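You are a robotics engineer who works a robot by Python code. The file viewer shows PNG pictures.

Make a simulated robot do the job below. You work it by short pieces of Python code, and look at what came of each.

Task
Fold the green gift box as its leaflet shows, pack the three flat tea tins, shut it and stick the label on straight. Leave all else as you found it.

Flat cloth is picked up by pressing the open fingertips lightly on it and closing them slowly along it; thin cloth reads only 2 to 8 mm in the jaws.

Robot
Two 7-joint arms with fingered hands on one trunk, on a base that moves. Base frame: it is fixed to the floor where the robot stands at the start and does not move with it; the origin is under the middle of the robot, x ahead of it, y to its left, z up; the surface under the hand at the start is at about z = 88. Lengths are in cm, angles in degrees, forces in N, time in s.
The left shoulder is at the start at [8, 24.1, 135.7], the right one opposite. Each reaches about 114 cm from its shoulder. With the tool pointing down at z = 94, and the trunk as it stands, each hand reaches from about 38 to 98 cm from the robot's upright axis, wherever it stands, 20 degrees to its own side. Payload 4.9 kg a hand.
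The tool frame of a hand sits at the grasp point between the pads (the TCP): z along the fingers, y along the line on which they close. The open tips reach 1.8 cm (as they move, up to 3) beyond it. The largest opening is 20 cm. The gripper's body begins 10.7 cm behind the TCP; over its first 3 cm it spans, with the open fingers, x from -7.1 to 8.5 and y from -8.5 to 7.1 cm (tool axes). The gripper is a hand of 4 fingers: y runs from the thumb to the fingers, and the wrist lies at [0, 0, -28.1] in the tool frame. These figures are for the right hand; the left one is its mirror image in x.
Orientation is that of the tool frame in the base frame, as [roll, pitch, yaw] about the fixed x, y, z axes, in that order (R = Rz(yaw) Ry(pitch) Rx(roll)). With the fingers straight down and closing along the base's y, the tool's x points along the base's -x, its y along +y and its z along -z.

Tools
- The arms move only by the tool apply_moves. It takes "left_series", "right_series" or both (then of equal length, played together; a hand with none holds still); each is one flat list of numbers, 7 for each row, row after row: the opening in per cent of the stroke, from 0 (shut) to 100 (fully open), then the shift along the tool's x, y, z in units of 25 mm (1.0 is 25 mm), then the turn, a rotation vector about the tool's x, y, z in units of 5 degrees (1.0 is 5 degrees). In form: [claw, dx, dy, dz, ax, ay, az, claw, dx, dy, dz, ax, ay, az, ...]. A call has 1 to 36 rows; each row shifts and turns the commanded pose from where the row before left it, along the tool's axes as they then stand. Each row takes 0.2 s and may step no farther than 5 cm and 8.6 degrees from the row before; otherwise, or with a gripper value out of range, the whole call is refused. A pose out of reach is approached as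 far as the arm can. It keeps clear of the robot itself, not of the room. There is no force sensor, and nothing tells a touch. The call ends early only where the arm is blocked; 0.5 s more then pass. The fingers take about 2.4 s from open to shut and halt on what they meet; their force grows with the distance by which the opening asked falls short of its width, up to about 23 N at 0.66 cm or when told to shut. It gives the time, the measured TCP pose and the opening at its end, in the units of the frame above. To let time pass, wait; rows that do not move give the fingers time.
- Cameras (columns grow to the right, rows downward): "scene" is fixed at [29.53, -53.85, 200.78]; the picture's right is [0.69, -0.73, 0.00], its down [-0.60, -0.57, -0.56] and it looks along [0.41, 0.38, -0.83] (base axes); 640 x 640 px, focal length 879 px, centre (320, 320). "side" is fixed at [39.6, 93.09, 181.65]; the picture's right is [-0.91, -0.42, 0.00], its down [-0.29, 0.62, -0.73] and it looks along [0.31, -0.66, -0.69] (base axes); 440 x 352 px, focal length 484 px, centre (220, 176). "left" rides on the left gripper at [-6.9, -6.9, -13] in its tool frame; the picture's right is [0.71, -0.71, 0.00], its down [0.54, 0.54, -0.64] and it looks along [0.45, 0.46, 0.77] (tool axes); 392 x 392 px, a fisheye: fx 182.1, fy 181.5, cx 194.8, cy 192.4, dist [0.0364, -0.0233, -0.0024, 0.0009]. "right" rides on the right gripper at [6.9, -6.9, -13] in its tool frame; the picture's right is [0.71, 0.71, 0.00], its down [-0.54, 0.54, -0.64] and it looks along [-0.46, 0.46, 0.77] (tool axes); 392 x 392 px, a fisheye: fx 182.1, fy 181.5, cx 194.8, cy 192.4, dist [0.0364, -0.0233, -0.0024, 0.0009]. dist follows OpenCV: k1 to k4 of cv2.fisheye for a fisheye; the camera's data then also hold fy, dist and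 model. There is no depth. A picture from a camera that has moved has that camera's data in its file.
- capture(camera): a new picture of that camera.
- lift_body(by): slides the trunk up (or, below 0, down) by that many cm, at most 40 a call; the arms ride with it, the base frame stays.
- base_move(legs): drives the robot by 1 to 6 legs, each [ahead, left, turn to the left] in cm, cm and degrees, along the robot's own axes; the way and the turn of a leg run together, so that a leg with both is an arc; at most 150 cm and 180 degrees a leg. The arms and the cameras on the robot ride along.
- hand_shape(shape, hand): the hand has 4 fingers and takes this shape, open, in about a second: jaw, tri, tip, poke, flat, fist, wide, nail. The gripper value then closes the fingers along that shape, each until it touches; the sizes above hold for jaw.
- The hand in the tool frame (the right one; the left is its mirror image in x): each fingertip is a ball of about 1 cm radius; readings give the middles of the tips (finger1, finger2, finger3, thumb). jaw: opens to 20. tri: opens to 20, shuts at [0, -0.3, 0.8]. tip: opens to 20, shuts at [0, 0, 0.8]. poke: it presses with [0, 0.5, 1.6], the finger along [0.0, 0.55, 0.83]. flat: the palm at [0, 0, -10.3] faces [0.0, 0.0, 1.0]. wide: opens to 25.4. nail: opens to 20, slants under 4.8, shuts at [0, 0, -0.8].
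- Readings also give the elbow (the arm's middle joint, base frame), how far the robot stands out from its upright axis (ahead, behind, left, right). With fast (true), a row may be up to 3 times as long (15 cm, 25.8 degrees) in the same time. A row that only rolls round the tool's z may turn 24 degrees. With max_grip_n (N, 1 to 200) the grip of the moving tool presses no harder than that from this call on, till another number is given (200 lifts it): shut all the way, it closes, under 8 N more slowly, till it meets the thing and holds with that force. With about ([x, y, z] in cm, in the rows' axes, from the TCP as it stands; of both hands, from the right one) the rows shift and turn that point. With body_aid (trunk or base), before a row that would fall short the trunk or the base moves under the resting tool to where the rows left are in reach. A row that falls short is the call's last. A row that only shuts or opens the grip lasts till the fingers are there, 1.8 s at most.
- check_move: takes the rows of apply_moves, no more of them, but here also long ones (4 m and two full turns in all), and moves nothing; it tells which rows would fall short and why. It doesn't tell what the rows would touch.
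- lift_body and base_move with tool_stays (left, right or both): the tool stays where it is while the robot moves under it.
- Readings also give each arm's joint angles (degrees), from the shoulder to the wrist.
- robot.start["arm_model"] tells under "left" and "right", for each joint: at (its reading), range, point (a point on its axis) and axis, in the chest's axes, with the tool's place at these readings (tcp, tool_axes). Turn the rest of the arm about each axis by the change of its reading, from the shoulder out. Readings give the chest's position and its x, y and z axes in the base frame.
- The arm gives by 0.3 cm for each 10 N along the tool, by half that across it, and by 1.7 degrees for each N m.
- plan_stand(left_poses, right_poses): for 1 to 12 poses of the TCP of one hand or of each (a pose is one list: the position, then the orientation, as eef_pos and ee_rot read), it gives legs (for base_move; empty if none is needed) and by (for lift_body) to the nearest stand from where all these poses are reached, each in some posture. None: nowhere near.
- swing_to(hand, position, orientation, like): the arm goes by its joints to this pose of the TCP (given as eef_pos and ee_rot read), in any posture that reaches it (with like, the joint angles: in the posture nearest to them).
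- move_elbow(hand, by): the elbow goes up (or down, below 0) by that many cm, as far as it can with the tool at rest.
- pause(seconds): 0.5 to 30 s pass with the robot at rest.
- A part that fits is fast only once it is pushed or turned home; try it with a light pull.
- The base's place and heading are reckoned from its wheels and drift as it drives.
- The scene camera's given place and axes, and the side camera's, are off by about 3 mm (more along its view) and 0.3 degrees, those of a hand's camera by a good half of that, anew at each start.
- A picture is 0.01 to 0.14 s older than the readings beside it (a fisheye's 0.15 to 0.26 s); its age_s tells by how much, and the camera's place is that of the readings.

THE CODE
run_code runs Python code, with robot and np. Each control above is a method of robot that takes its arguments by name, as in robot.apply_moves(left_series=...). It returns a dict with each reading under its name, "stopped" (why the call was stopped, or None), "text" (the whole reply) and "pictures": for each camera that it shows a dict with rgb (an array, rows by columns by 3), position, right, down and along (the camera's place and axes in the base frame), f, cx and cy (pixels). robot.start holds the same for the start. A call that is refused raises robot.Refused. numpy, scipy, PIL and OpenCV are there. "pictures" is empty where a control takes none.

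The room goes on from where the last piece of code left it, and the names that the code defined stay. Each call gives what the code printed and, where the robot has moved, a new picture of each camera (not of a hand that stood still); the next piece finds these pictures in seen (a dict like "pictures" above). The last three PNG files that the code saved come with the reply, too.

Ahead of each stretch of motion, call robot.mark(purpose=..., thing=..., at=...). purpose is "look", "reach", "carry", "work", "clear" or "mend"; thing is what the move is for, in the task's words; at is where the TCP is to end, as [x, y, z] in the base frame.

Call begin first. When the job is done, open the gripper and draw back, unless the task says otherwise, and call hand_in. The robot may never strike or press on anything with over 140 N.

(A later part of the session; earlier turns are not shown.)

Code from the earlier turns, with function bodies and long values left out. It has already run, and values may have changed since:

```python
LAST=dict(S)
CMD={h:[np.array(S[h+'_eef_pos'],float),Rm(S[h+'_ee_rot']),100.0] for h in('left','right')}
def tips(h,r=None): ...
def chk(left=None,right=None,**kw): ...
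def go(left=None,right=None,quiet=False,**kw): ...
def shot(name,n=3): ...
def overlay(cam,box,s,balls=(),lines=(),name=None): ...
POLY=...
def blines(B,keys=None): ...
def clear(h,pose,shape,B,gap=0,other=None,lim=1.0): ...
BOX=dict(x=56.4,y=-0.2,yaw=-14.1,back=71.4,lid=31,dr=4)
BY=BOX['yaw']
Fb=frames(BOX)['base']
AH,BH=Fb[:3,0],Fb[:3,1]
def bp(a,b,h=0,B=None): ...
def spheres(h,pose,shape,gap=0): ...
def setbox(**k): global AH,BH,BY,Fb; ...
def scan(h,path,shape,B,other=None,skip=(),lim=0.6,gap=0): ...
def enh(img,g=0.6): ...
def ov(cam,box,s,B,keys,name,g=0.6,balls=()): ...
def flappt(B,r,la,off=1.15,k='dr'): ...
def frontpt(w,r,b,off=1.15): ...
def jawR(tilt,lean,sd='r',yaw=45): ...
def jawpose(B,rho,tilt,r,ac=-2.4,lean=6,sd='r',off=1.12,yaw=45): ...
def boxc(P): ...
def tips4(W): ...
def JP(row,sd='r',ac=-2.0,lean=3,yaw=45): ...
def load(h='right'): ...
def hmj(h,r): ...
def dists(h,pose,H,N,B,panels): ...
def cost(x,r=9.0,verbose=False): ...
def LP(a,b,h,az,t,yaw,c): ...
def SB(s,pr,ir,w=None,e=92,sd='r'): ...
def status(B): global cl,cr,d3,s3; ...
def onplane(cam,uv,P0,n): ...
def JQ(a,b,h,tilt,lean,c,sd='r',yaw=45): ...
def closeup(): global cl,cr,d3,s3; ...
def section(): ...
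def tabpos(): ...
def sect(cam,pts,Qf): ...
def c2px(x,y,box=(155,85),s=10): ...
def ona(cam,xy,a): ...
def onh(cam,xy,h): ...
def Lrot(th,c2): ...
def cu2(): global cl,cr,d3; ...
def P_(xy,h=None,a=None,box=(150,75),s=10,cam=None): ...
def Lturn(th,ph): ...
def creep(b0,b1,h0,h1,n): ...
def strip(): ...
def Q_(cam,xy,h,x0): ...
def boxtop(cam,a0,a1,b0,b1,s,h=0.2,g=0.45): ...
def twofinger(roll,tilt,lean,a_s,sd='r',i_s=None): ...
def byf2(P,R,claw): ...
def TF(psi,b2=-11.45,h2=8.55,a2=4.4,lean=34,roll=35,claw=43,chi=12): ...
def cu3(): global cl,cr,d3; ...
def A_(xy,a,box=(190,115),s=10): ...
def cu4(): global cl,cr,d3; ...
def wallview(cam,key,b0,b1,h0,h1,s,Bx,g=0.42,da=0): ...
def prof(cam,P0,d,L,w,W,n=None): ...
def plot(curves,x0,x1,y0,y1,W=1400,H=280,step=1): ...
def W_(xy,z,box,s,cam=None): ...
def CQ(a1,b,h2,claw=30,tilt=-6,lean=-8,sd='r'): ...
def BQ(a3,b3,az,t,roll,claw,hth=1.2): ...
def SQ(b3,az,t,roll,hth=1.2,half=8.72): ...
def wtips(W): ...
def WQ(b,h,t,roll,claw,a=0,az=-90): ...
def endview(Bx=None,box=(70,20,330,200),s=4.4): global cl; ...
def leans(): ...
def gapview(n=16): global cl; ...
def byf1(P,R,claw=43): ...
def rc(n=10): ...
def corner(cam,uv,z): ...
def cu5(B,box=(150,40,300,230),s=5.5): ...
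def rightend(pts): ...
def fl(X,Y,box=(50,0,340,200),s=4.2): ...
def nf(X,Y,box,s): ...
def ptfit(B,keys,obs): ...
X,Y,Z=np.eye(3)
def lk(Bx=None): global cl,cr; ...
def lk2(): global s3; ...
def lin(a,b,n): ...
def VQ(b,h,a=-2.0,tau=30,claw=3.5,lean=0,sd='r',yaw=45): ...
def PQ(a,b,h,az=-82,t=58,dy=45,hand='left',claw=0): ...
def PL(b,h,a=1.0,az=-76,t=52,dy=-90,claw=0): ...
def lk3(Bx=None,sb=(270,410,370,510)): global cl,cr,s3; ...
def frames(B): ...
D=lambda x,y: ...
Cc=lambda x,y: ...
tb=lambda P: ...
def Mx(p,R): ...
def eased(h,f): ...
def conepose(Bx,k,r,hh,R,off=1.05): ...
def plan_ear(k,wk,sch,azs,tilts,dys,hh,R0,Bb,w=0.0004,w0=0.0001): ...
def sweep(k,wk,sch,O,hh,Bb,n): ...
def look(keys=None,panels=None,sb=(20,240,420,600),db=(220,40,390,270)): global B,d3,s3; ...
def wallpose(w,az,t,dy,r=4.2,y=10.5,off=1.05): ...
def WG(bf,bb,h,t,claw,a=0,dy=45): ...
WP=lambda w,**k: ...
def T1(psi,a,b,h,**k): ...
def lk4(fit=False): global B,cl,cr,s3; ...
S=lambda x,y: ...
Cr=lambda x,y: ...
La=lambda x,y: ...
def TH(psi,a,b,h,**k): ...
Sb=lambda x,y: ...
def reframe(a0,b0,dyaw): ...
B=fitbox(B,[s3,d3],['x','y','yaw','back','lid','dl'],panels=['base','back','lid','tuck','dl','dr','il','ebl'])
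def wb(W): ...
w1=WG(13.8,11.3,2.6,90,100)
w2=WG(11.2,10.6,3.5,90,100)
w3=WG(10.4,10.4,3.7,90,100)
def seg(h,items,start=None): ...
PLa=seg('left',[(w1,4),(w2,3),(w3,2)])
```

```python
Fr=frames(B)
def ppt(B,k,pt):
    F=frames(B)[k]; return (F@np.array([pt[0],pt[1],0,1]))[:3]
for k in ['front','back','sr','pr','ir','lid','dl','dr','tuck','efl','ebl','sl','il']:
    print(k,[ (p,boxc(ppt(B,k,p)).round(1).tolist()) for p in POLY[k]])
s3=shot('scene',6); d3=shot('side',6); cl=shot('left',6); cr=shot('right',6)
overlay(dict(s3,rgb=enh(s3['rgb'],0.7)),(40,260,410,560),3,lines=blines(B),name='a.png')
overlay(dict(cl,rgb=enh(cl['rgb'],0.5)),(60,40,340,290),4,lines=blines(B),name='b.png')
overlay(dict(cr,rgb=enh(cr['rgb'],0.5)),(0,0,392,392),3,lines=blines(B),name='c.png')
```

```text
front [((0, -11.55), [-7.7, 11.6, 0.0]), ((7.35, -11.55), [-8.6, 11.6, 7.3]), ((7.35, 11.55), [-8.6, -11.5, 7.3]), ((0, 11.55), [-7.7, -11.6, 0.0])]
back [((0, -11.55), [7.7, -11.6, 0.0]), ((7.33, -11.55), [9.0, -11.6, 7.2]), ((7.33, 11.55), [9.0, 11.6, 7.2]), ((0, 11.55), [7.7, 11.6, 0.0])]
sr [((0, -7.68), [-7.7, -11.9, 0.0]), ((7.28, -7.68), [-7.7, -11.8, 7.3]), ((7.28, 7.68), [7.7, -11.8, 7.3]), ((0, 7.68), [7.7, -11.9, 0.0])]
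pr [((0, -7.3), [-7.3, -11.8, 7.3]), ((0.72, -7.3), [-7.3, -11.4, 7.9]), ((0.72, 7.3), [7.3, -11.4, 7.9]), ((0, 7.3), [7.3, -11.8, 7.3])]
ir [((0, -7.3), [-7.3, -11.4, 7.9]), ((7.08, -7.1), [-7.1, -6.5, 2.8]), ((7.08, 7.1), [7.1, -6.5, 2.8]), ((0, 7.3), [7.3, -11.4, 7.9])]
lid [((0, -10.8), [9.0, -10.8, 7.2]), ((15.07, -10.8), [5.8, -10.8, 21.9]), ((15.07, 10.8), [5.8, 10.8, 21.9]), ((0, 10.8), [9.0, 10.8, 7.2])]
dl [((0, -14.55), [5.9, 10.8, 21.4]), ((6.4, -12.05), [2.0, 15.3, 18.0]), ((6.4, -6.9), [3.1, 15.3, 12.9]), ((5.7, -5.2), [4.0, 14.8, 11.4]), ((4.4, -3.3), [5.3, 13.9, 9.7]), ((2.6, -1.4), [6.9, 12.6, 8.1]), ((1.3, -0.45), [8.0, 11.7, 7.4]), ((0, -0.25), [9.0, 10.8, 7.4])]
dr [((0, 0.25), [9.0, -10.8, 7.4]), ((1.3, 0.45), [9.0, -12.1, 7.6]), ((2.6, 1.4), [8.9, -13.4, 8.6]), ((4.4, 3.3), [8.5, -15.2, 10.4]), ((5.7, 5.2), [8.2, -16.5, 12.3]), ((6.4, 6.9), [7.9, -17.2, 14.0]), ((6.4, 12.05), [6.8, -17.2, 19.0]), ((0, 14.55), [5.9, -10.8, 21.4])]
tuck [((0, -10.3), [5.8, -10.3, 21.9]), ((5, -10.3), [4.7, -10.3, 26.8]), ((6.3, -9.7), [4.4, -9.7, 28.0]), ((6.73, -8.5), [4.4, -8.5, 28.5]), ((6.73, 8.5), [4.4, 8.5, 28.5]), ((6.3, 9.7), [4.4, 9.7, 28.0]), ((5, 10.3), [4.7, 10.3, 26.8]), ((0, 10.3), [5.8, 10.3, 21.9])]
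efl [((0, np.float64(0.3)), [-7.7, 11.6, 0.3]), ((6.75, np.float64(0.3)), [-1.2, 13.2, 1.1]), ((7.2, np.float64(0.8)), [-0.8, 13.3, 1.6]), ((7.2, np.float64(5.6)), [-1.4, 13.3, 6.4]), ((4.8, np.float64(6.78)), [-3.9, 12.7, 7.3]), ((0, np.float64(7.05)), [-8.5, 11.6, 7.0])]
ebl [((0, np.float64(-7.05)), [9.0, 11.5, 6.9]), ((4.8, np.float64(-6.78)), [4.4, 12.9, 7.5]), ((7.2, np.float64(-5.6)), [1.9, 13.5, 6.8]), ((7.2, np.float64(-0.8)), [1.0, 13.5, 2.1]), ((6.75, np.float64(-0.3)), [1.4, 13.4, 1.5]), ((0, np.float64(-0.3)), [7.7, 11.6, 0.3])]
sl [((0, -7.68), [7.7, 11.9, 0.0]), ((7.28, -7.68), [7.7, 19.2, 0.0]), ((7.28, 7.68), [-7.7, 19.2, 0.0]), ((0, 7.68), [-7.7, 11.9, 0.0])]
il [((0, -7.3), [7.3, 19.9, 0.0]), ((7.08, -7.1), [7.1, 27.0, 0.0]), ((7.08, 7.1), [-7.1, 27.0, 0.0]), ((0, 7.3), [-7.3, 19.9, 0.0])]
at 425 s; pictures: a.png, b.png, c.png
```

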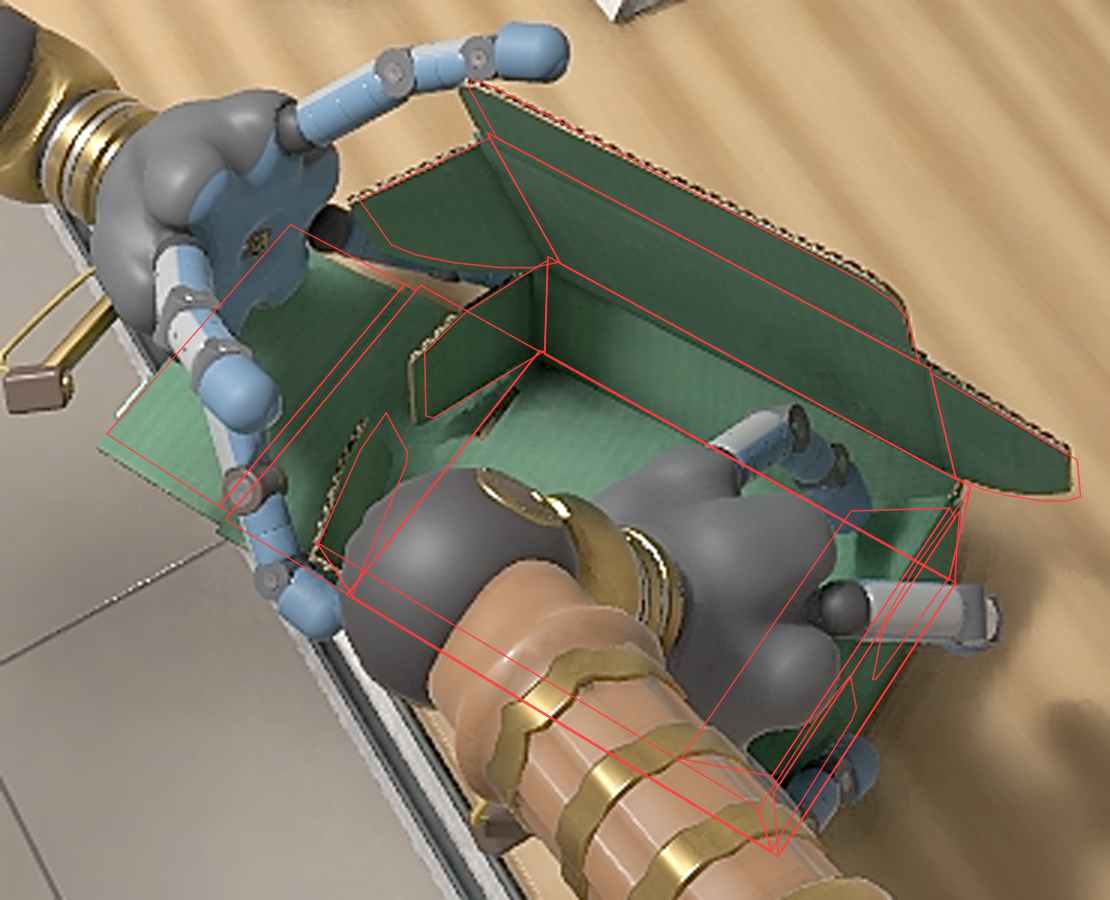

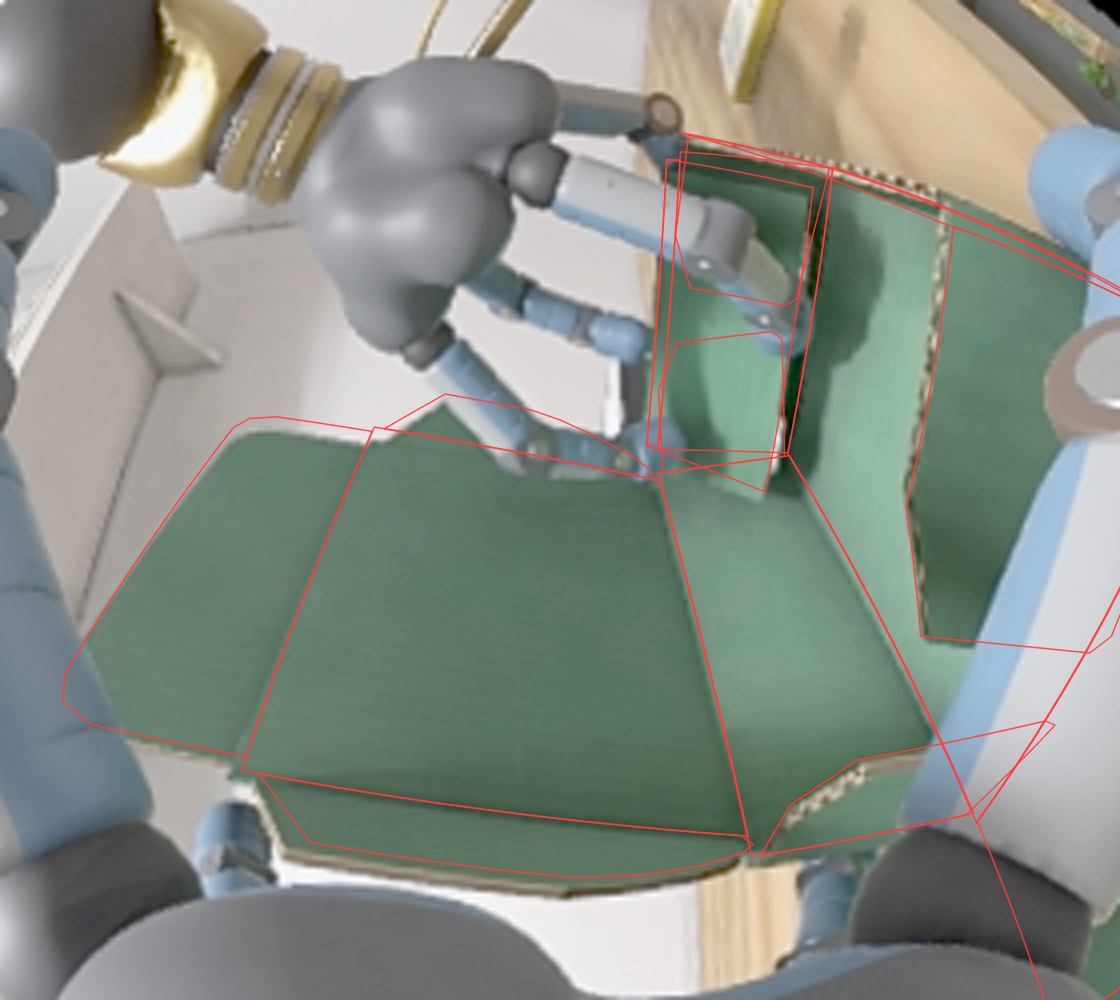

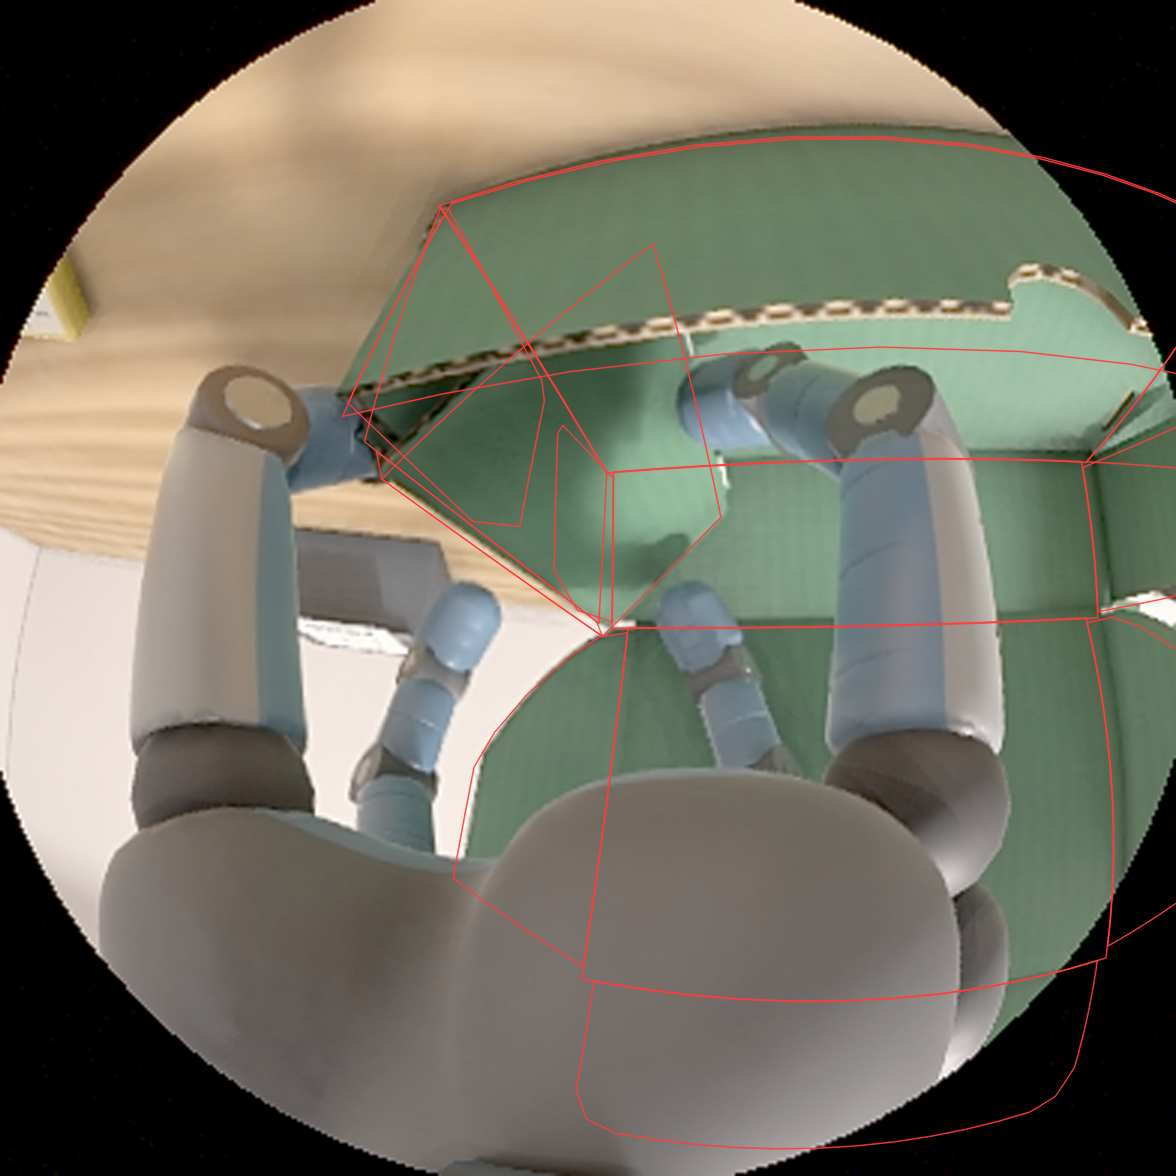

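```python
def cv(box,s): return lambda u,v: np.array([box[0]+u/s-0.5, box[1]+v/s-0.5])
S_=cv((40,260),3); L_=cv((60,40),4); R_=cv((0,0),3)
obs=[(s3,'il',(7.08,7.1),S_(97,449)),(s3,'sl',(7.28,7.68),S_(216,531)),(s3,'back',(7.33,11.55),S_(537,262)),(s3,'back',(7.33,-11.55),S_(960,480)),
(s3,'lid',(15.07,10.8),S_(483,139)),(s3,'front',(7.35,-11.55),S_(312,560)),
(cr,'front',(7.35,11.55),R_(340,397)),(cr,'front',(0,11.55),R_(443,207)),(cr,'back',(0,11.55),R_(1088,455)),(cr,'back',(7.33,11.55),R_(1100,612)),
(cl,'back',(7.33,11.55),L_(748,858)),(cl,'front',(7.35,-11.55),L_(942,205)),(cl,'lid',(15.07,10.8),L_(228,778))]
Bn=ptfit(B,['x','y','yaw','front','back','lid'],obs)
print(Bn)
```

```text
Traceback (most recent call last):
  File "code257", line 8, in <module>
    Bn=ptfit(B,['x','y','yaw','front','back','lid'],obs)
  File "code186", line 11, in ptfit
    r=least_squares(res,[B.get(k,0) for k in keys],loss='soft_l1'); Bb=dict(B); Bb.update({k:round(float(v),2) for k,v in zip(keys,r.x)})
  File "code186", line 10, in res
    return np.concatenate([proj(c,np.array([ap(F[k],p)]))[0]-uv for c,k,p,uv in obs])
                                            ~~^^^^^^^^
  File "code23", line 7, in ap
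    def ap(M,P): return np.array(P,float)@M[:3,:3].T+M[:3,3]
                        ~~~~~~~~~~~~~~~~~^~~~~~~~~~~
ValueError: matmul: Input operand 1 has a mismatch in its core dimension 0, with gufunc signature (n?,k),(k,m?)->(n?,m?) (size 3 is different from 2)
at 425 s; pictures: none, as the robot has not moved
```

```python
def pf(B,keys,obs): return ptfit(B,keys,[(c,k,(p[0],p[1],0),uv) for c,k,p,uv in obs])
Bn=pf(B,['x','y','yaw','front','back','lid'],obs)
print(Bn)
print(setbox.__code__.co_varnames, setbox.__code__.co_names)
```

```text
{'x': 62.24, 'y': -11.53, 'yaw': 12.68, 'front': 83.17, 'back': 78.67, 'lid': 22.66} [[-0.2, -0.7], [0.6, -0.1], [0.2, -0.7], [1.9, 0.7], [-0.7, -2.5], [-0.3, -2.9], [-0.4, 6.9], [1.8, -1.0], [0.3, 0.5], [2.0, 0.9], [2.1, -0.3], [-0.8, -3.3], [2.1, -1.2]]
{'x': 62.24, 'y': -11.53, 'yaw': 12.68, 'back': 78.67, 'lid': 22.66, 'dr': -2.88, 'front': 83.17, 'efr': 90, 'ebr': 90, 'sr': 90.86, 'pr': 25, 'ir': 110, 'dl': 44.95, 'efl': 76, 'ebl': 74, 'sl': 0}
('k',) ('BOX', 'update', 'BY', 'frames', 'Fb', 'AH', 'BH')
at 425 s; pictures: none, as the robot has not moved
```

```python
B.update(Bn); B['front']=82
setbox(x=B['x'],y=B['y'],yaw=B['yaw']) if False else None
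try:
    setbox(**{k:B[k] for k in ('x','y','yaw')})
except Exception as e: print(e)
print(BOX,BY)
print([boxc(p).round(2).tolist() for p in tips('left')])
w4=WG(10.4,10.4,3.7,90,94,a=0.15)
print(w4[0]-CMD['left'][0], wb(w4))
PLb=seg('left',[(w4,3),(w4,2)])
robot.mark(purpose="work",thing="front and back walls of the green gift box",at=[float(v) for v in w4[0]])
go(left=PLb)
lk4()
```

```text
{'x': 62.24, 'y': -11.53, 'yaw': 12.68, 'back': 90, 'lid': 22, 'dr': 4, 'front': 90, 'efr': 90, 'ebr': 90, 'sr': 89, 'pr': 68, 'ir': 92, 'dl': 17.86, 'efl': 22, 'ebl': 22} 12.68
[[-9.51, 10.38, 23.22], [9.87, 10.13, 23.15], [9.86, 10.24, 3.81], [-9.5, 10.81, 3.71]]
[-0.43  0.6  -0.54] [[ 9.3 10.4  3.6]
 [-9.  10.4  3.6]]
t 426.9 stopped None
left wide p [ 59.96  -1.57 100.89] err [-0.22  0.12  0.04] rerr [ 0.85  0.4  -0.7 ] gap 19.89 q [51.2, 68.1, -130.8, 96.3, 32.4, 36.1, 65.9] elb [35.49, 53.77, 126.52]
   tips tool [[-10.74, 0.05, 0.87], [-0.04, 10.82, 0.77], [12.08, 0.27, 0.19], [-0.01, -12.17, 0.12]]
   tips base [[52.8, -4.1, 108.53], [67.63, -0.86, 108.53], [68.48, 0.18, 92.51], [51.5, -3.35, 92.32]]
L [[8.66, 10.05, 4.41], [-8.68, 10.34, 4.22]]
R [[-1.1, -6.08, 3.91], [4.83, -7.78, 7.92], [2.57, -14.87, 8.56], [-3.4, -13.09, 4.37]] cmd [[-1.12, -6.15, 3.52], [4.88, -7.9, 7.65]]
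at 427 s; pictures: scene, left, side, a.png, c.png, b.png
```

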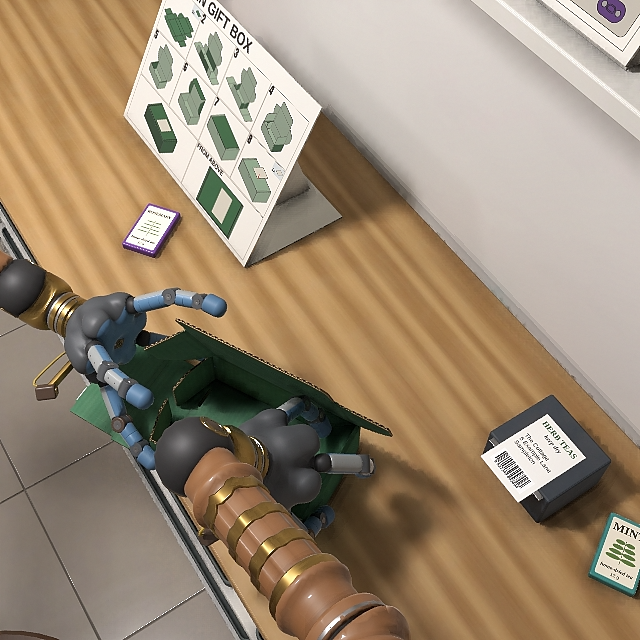

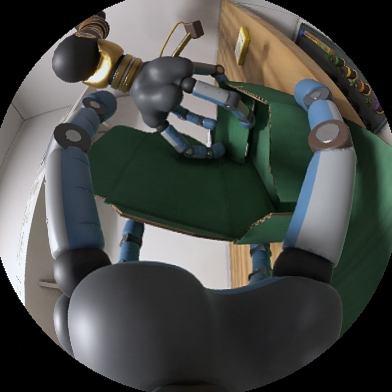

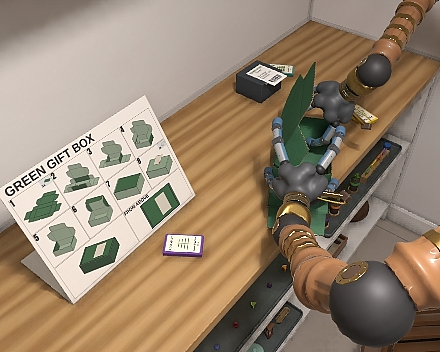

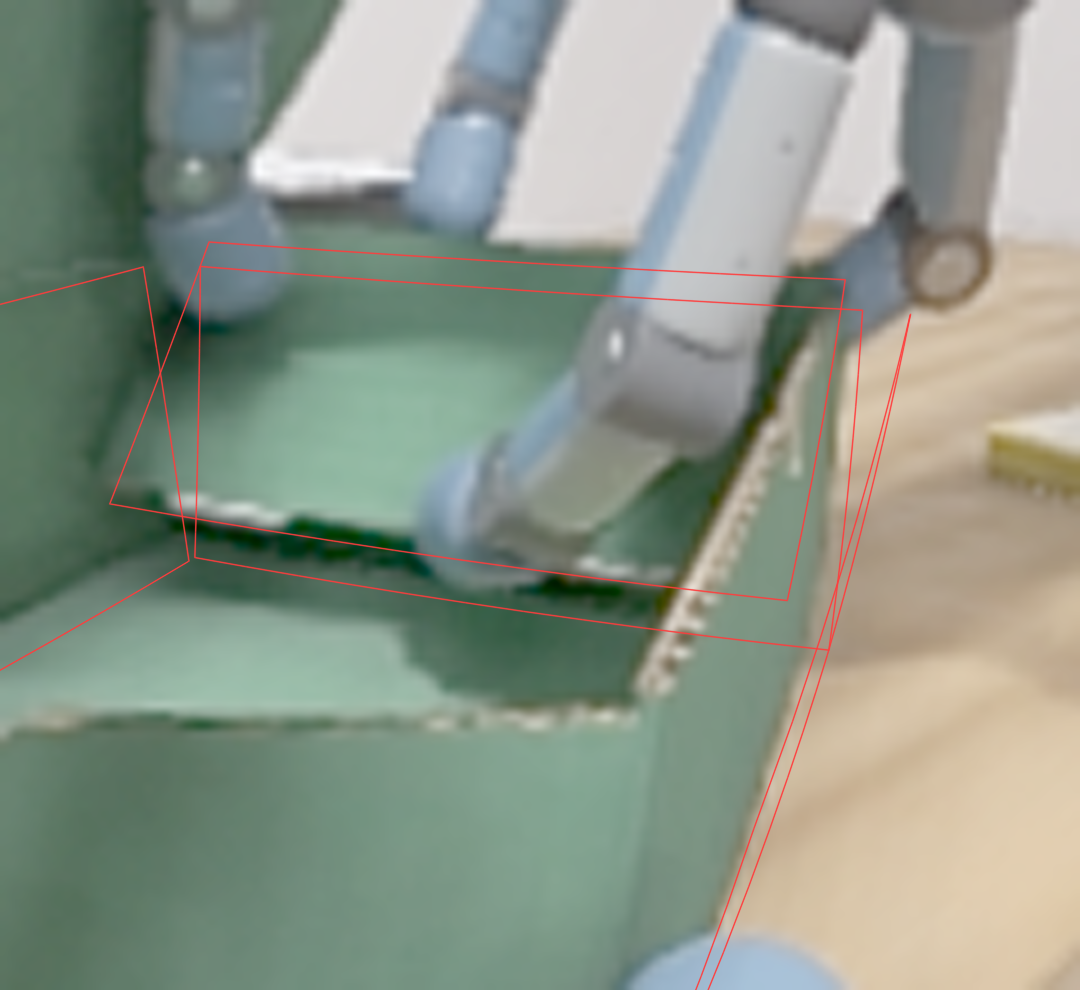

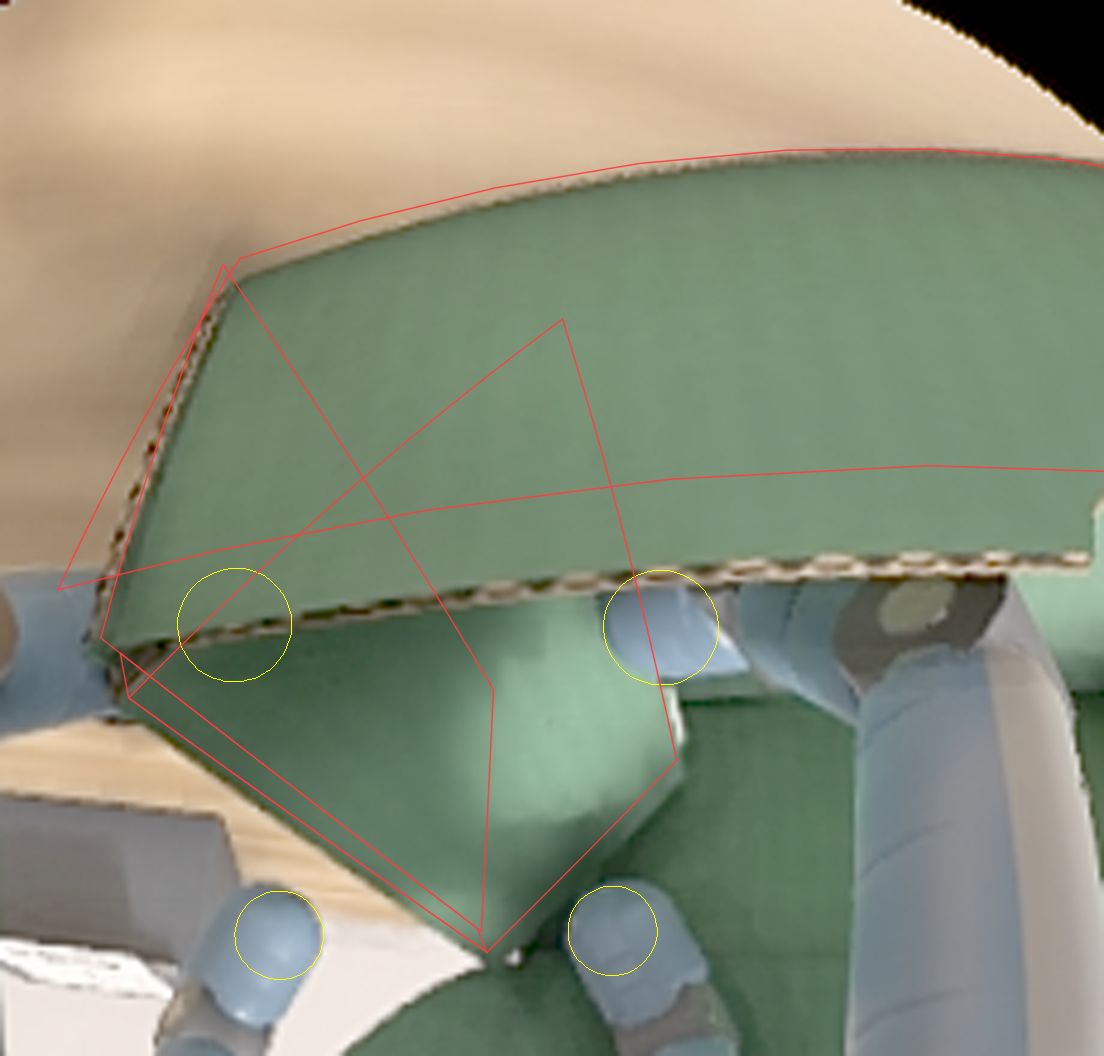

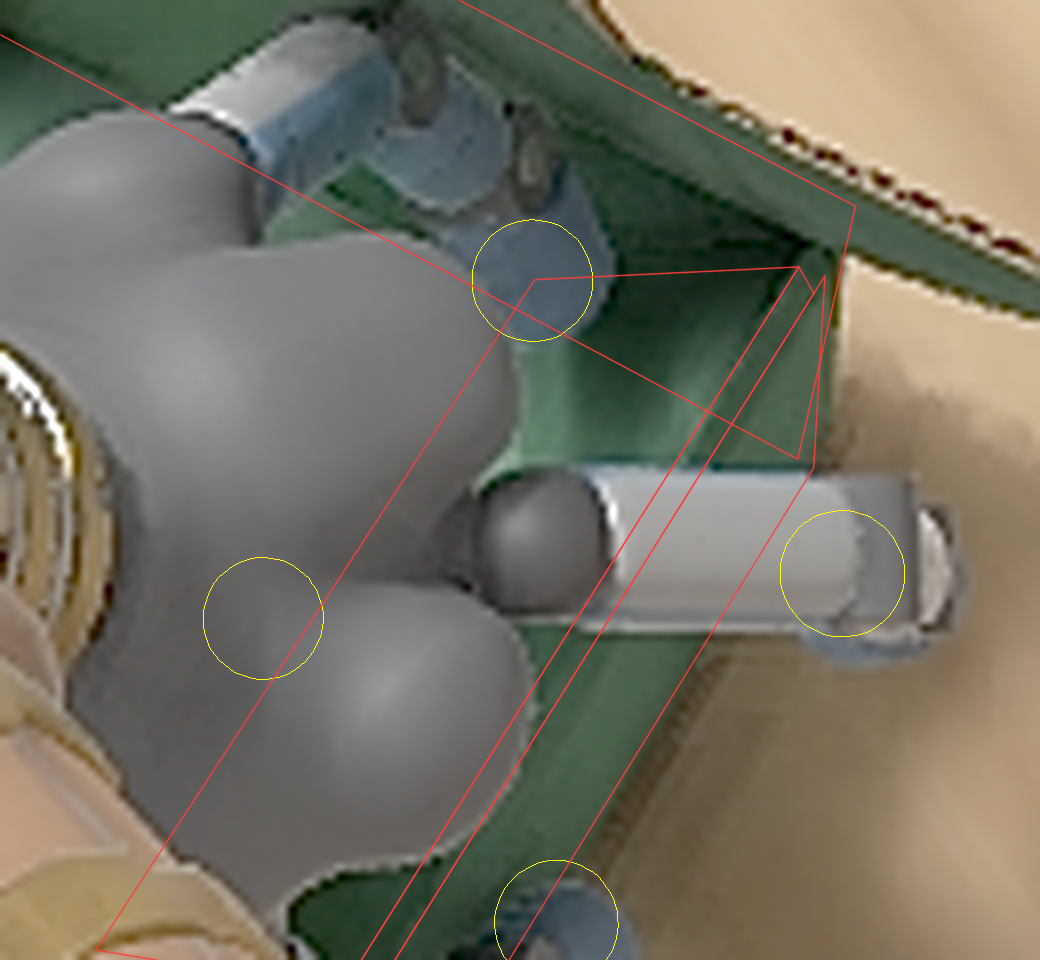

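```python
B.update(front=91.5,back=91,lid=22)
def V2(b,h,a=-1.0,tau=25,claw=3,lean=0,yaw=90):
    R=jawR(tau,lean,'r',yaw); rho=1+0.1*claw
    return [bp(a,b,h)-R@np.array([0,rho,0.8]),R,claw]
W=V2(-11.5,9.0)
print([boxc(p).round(2).tolist() for p in tips4(W)] if np.abs(np.array(tips4(W))).max()>50 else tips4(W))
print('cam',boxc(W[0]+W[1]@np.array([6.9,-6.9,-13])).round(1),'wrist',boxc(W[0]+W[1]@np.array([0,0,-28.1])).round(1))
Bv=dict(B); Bv.update(sr=90,pr=15,ir=75)
for a in (-3,-2,-1,0):
  for lean in (0,8):
    print(a,lean,clear('right',V2(-11.5,9.0,a=a,lean=lean),'jaw',Bv,gap=0.6,lim=1.5))
Bw=dict(B); Bw.update(sr=90,pr=80,ir=95,front=86,back=86)
for a in (-3,-2,-1,0):
  for tau in (20,25,30):
    Wr=V2(-11.1,8.3,a=a,tau=tau,claw=8)
    sp=spheres('right',Wr,'jaw',1.6) if False else None
    try:
        print(a,tau,clear('left',PL(-10.1,3.2),'jaw',Bw,gap=0,other=('right',Wr,'jaw',1.6),lim=1.5))
    except Exception as e:
        print('err',e); break
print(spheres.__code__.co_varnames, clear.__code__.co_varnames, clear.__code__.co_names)
```

```text
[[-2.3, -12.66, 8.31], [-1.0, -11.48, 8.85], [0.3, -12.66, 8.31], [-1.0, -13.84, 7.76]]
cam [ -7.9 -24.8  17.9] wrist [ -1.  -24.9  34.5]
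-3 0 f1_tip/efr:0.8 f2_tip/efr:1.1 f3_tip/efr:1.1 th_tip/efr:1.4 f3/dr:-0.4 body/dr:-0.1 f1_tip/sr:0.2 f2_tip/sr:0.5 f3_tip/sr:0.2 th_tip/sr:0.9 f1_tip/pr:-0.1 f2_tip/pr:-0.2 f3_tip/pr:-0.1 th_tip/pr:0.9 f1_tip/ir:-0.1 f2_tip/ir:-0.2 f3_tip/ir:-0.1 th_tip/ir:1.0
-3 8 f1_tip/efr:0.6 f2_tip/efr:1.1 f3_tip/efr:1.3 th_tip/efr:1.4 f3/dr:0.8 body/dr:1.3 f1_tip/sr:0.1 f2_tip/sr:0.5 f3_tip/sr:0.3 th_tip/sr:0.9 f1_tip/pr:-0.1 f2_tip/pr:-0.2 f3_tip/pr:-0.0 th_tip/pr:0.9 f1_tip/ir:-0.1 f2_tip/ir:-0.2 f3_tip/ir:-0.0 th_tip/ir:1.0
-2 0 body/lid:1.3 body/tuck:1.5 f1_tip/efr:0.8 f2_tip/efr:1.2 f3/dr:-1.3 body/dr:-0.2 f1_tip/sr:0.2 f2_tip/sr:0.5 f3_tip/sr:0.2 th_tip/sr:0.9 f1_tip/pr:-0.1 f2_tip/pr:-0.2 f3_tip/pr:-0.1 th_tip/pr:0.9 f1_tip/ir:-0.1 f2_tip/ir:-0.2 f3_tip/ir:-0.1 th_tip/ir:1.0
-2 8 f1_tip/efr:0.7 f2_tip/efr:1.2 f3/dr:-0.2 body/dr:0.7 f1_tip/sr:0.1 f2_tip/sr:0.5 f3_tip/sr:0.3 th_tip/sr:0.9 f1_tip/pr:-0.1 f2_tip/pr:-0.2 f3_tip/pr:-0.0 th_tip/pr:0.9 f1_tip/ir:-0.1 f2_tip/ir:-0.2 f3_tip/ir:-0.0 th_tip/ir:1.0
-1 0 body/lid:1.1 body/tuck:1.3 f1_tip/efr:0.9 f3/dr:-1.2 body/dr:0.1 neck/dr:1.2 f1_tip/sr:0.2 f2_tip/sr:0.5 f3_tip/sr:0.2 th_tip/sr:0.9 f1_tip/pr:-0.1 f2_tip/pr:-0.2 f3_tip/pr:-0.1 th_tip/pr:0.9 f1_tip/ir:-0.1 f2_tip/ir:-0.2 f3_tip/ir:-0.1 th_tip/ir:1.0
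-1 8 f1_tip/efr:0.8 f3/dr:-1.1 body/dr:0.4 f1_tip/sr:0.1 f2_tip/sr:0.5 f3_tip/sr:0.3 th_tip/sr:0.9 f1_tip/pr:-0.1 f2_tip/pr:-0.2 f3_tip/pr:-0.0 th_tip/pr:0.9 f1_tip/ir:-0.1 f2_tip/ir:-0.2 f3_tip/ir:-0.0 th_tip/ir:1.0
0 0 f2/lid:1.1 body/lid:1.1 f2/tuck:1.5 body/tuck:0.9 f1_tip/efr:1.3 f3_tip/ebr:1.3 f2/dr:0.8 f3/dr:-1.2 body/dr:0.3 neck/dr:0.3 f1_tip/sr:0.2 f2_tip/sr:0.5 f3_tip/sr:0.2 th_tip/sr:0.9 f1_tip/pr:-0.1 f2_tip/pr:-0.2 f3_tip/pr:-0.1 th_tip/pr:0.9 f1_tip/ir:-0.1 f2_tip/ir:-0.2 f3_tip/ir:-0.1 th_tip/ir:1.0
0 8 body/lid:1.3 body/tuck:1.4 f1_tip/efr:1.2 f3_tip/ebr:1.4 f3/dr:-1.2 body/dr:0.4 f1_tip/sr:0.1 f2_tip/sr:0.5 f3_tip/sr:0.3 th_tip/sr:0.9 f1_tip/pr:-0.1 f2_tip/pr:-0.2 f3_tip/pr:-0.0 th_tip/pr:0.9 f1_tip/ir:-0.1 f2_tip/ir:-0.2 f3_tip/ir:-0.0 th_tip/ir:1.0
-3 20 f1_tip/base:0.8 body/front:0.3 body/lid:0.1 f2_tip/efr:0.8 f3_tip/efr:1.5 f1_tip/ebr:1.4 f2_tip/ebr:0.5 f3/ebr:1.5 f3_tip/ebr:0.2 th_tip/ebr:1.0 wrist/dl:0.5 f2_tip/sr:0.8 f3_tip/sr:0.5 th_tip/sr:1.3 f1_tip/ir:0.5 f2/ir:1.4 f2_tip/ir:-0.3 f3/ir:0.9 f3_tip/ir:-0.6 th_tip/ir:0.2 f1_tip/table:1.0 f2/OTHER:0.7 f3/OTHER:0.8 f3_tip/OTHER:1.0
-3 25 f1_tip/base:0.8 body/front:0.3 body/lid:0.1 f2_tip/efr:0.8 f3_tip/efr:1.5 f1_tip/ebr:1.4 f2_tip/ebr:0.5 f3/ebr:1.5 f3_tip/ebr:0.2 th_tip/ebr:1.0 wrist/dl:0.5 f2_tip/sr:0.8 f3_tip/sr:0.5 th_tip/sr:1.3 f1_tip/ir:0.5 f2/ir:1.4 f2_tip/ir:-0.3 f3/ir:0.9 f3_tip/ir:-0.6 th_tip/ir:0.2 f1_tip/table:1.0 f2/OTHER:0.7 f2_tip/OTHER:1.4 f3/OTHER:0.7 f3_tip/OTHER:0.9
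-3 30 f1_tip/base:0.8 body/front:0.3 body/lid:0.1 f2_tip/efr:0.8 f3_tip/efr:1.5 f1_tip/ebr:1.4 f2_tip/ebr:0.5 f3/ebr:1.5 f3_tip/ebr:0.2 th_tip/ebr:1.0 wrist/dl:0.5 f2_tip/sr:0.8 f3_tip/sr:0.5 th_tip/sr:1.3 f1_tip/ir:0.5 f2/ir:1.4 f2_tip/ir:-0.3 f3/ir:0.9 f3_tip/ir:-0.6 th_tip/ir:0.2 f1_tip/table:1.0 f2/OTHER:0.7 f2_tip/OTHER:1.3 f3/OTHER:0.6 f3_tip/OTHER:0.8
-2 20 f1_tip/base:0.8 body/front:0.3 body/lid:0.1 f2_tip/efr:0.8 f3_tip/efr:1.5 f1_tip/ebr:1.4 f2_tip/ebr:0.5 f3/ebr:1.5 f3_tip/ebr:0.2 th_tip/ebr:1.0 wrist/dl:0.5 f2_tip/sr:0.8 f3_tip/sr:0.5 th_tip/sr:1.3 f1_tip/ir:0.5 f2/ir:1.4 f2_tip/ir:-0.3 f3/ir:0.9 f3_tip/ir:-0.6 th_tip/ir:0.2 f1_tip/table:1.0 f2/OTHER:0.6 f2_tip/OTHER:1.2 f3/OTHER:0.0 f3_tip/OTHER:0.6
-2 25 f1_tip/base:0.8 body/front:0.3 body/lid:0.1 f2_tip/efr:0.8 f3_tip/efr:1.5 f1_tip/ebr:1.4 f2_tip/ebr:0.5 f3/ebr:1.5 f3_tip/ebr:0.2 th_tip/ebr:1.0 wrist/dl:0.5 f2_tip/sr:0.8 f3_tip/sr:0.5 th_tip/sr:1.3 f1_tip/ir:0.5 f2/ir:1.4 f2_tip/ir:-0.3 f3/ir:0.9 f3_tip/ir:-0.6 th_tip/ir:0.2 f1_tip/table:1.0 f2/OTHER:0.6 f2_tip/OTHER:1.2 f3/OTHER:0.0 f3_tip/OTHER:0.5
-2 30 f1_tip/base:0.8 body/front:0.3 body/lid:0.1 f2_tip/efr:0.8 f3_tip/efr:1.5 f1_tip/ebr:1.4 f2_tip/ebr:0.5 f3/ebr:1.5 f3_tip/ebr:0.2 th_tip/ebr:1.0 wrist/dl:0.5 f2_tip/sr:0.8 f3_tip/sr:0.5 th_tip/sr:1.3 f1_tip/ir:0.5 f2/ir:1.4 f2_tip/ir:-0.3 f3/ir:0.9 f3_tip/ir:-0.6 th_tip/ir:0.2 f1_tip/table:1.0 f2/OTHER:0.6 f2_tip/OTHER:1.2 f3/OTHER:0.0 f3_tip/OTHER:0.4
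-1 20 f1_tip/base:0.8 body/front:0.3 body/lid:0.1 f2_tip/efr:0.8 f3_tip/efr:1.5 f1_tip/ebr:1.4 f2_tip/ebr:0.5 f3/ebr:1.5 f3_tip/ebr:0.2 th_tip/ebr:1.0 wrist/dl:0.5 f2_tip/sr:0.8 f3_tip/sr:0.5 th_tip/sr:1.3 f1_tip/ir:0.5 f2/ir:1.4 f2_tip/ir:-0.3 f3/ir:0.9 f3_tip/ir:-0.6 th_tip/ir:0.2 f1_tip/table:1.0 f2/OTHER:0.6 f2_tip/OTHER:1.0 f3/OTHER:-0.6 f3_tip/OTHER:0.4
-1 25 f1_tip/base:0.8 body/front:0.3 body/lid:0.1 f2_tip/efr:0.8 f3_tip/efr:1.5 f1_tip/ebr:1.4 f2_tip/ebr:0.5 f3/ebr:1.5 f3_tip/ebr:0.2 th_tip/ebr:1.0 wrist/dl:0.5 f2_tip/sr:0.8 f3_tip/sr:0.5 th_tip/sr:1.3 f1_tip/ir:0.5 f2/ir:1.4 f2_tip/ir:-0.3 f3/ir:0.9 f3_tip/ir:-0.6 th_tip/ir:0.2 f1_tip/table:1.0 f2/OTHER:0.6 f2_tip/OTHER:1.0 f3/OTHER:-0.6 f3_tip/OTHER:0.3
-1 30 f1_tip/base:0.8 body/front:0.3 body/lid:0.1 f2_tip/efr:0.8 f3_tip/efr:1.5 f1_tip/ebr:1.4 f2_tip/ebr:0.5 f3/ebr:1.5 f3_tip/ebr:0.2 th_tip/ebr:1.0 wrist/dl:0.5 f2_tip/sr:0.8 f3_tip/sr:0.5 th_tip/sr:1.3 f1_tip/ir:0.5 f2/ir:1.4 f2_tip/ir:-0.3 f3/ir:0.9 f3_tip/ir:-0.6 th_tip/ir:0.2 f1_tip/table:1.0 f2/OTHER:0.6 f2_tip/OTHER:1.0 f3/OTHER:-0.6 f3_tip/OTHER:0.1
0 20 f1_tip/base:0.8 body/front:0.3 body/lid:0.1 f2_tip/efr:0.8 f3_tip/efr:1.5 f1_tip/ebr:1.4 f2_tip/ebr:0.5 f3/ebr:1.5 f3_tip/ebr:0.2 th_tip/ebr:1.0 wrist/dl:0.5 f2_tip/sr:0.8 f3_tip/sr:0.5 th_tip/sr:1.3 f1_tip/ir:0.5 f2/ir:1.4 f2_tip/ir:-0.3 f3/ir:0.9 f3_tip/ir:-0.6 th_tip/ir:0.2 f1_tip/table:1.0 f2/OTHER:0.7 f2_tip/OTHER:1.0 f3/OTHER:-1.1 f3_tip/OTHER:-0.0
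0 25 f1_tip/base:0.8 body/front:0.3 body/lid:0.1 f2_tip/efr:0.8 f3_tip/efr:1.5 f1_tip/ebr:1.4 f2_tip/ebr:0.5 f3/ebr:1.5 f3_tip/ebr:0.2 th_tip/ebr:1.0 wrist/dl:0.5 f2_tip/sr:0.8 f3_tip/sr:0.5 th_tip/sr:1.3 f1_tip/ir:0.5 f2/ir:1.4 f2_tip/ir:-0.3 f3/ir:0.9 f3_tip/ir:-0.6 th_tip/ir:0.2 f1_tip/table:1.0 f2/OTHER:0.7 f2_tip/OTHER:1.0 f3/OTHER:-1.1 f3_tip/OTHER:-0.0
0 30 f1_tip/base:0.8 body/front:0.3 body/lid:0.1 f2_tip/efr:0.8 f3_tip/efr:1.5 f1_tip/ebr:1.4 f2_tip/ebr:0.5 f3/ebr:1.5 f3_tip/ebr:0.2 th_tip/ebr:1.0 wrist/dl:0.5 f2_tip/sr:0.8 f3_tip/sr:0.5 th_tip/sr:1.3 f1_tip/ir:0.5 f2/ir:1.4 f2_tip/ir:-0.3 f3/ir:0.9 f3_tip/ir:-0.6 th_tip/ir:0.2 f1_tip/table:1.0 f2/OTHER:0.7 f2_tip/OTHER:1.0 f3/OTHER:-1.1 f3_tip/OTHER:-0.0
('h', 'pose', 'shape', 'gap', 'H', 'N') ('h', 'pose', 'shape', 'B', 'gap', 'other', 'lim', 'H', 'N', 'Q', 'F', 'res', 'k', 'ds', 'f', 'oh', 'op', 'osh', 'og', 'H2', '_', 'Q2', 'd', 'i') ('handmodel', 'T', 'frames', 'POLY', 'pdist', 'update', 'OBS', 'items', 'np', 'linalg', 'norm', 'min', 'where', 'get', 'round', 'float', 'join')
at 427 s; pictures: none, as the robot has not moved
```

```python
def bq(a,b,h): return (Fb@np.array([a,b,h,1]))[:3]
def V2(b,h,a=-3.3,tau=25,claw=3,lean=5,yaw=90):
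    R=jawR(tau,lean,'r',yaw); rho=1+0.1*claw
    return [bq(a,b,h)-R@np.array([0,rho,0.8]),R,claw]
def sh(W,da=0,db=0,dh=0,claw=None): return [W[0]+da*AH+db*BH+dh*Z,W[1],W[2] if claw is None else claw]
P0=[CMD['right'][0].copy(),CMD['right'][1].copy(),CMD['right'][2]]
P1=sh(P0,-0.3,0,3.2); P2=sh(P0,-3.6,-1.5,8.8); P3=V2(-17.5,11.5)
from scipy.spatial.transform import Rotation as Ro
print('turn',np.degrees(Ro.from_matrix(P3[1]@P0[1].T).magnitude()))
PR=seg('right',[(P1,3),(P2,3),(P3,8)])
for p in PR: print(np.array([boxc(q) for q in tips4(p)]).round(1).tolist() if np.abs(np.array(tips4(p))).max()>50 else np.array(tips4(p)).round(1).tolist(),p[2])
print(scan('right',PR,'jaw',B,skip=('ir','pr','sr','efr'),gap=8.6,lim=0.8))
Bo=dict(B); Bo.update(sr=64,pr=15,ir=75)
print(scan('right',PR[5:],'jaw',Bo,gap=4,lim=0.8))
print(chk(right=PR))
```

```text
turn 71.72727103670208
[[-1.2, -6.2, 4.6], [4.8, -7.9, 8.7], [2.3, -15.0, 9.3], [-3.7, -13.2, 5.2]] 43.0
[[-1.3, -6.2, 5.7], [4.7, -7.9, 9.8], [2.2, -15.0, 10.4], [-3.8, -13.2, 6.2]] 43.0
[[-1.4, -6.2, 6.7], [4.6, -7.9, 10.9], [2.1, -15.0, 11.4], [-3.9, -13.2, 7.3]] 43.0
[[-2.5, -6.7, 8.6], [3.5, -8.4, 12.7], [1.0, -15.5, 13.3], [-5.0, -13.7, 9.2]] 43.0
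[[-3.6, -7.2, 10.5], [2.4, -8.9, 14.6], [-0.1, -16.0, 15.2], [-6.1, -14.2, 11.0]] 43.0
[[-4.7, -7.7, 12.3], [1.3, -9.4, 16.4], [-1.2, -16.5, 17.0], [-7.2, -14.7, 12.9]] 43.0
[[-3.6, -11.8, 13.7], [-2.0, -12.1, 14.6], [-2.3, -13.9, 14.7], [-3.9, -13.6, 13.8]] 3
[[-3.7, -12.7, 13.2], [-2.1, -12.8, 14.1], [-2.2, -14.6, 14.2], [-3.8, -14.6, 13.3]] 3
[[-3.9, -13.7, 12.8], [-2.3, -13.5, 13.7], [-2.0, -15.3, 13.6], [-3.7, -15.5, 12.8]] 3
[[-4.1, -14.6, 12.4], [-2.4, -14.2, 13.2], [-2.0, -16.0, 13.1], [-3.6, -16.4, 12.3]] 3
[[-4.2, -15.6, 12.0], [-2.6, -15.0, 12.7], [-1.9, -16.7, 12.6], [-3.5, -17.3, 11.8]] 3
[[-4.3, -16.6, 11.6], [-2.8, -15.8, 12.3], [-1.9, -17.3, 12.0], [-3.4, -18.1, 11.3]] 3
[[-4.5, -17.6, 11.2], [-3.1, -16.6, 11.9], [-1.9, -18.0, 11.5], [-3.3, -19.0, 10.9]] 3
[[-4.5, -18.7, 10.8], [-3.3, -17.5, 11.5], [-2.0, -18.7, 11.0], [-3.2, -19.8, 10.4]] 3
0 [ 64.6 -21.6  95.7] th/front:0.5 f2/lid:-0.5 body/tuck:0.7
1 [ 64.5 -21.6  96.8] f2/lid:-0.8 f2_tip/lid:0.5 body/tuck:0.4
2 [ 64.4 -21.6  97.9] f2/lid:-1.1 f2_tip/lid:0.2 body/tuck:0.1
3 [ 63.5 -22.4  99.7] f2/lid:-0.8 f2_tip/lid:0.5 f2/tuck:0.3 body/tuck:0.4
4 [ 62.5 -23.1 101.6] f2/lid:-0.6 f2_tip/lid:0.8 f2/tuck:-0.3 body/tuck:0.7
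5 [ 61.6 -23.8 103.5] f2/lid:0.3 f2/tuck:-0.3
6 [ 61.8 -24.7 103. ] f2/lid:0.7 f2/tuck:0.4
True
False
every row is in reach
right fingertips at the last pose, as now bent (base frame): [[58.0, -31.5, 98.8], [61.8, -25.7, 101.5], [68.2, -29.2, 99.7], [64.3, -34.9, 97.0]]
{'stopped': None, 'text': 'every row is in reach\nright fingertips at the last pose, as now bent (base frame): [[58.0, -31.5, 98.8], [61.8, -25.7, 101.5], [68.2, -29.2, 99.7], [64.3, -34.9, 97.0]]', 'every row is in reach': '', 'right fingertips at the last pose, as now bent (base frame)': [[58.0, -31.5, 98.8], [61.8, -25.7, 101.5], [68.2, -29.2, 99.7], [64.3, -34.9, 97.0]], 'pictures': {}}
at 427 s; pictures: scene, side
```

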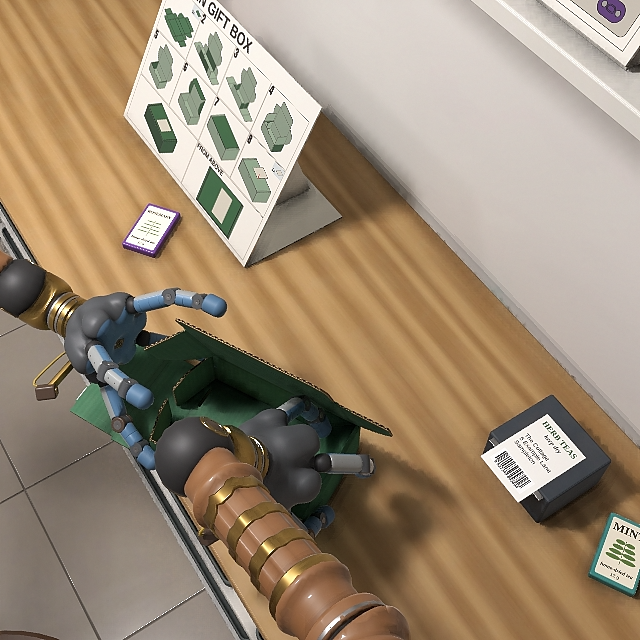

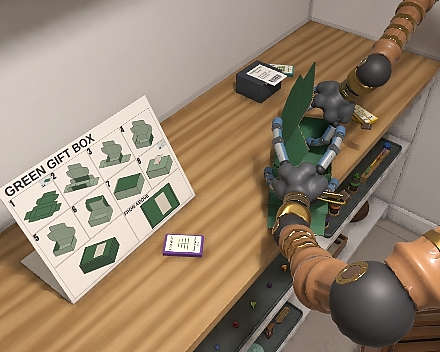

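```python
P1=sh(P0,-0.6,0,3.2); P2=sh(P0,-4.2,-1.5,9.0)
P3a=V2(-16.5,14.5,a=-4.0); P3=V2(-17.3,11.0)
PR=seg('right',[(P1,3),(P2,3),(P3a,9),(P3,3)])
print(scan('right',PR[5:],'jaw',Bo,gap=6,lim=0.5))
robot.mark(purpose="mend",thing="right side wall of the green gift box",at=[float(v) for v in P3[0]])
go(right=PR)
cr=shot('right',6); cl=shot('left',6); s3=shot('scene',6)
overlay(dict(cr,rgb=enh(cr['rgb'],0.5)),(0,0,392,392),3,lines=blines(Bo),name='c.png')
overlay(dict(cl,rgb=enh(cl['rgb'],0.5)),(140,40,320,220),6,lines=blines(Bo),name='a.png')
overlay(dict(s3,rgb=enh(s3['rgb'],0.7)),(200,340,440,580),4.5,lines=blines(Bo),name='b.png')
```

```text
False
t 431.1 stopped None
right jaw p [ 62.99 -30.71  99.44] err [-0.15 -0.09  0.17] rerr [0.15 0.24 0.24] gap 8.66 q [62.2, 91.5, -118.3, 100.1, 113.6, -49.5, -81.2] elb [32.21, -61.84, 144.63]
   tips tool [[5.32, 0.28, 0.73], [0.03, 5.24, 0.81], [-5.37, 0.08, 0.82], [-0.08, -5.37, 0.92]]
   tips base [[57.74, -31.33, 98.46], [61.7, -25.79, 100.93], [68.17, -29.09, 99.18], [64.32, -34.99, 96.34]]
at 431 s; pictures: scene, right, left, side, c.png, a.png, b.png
```

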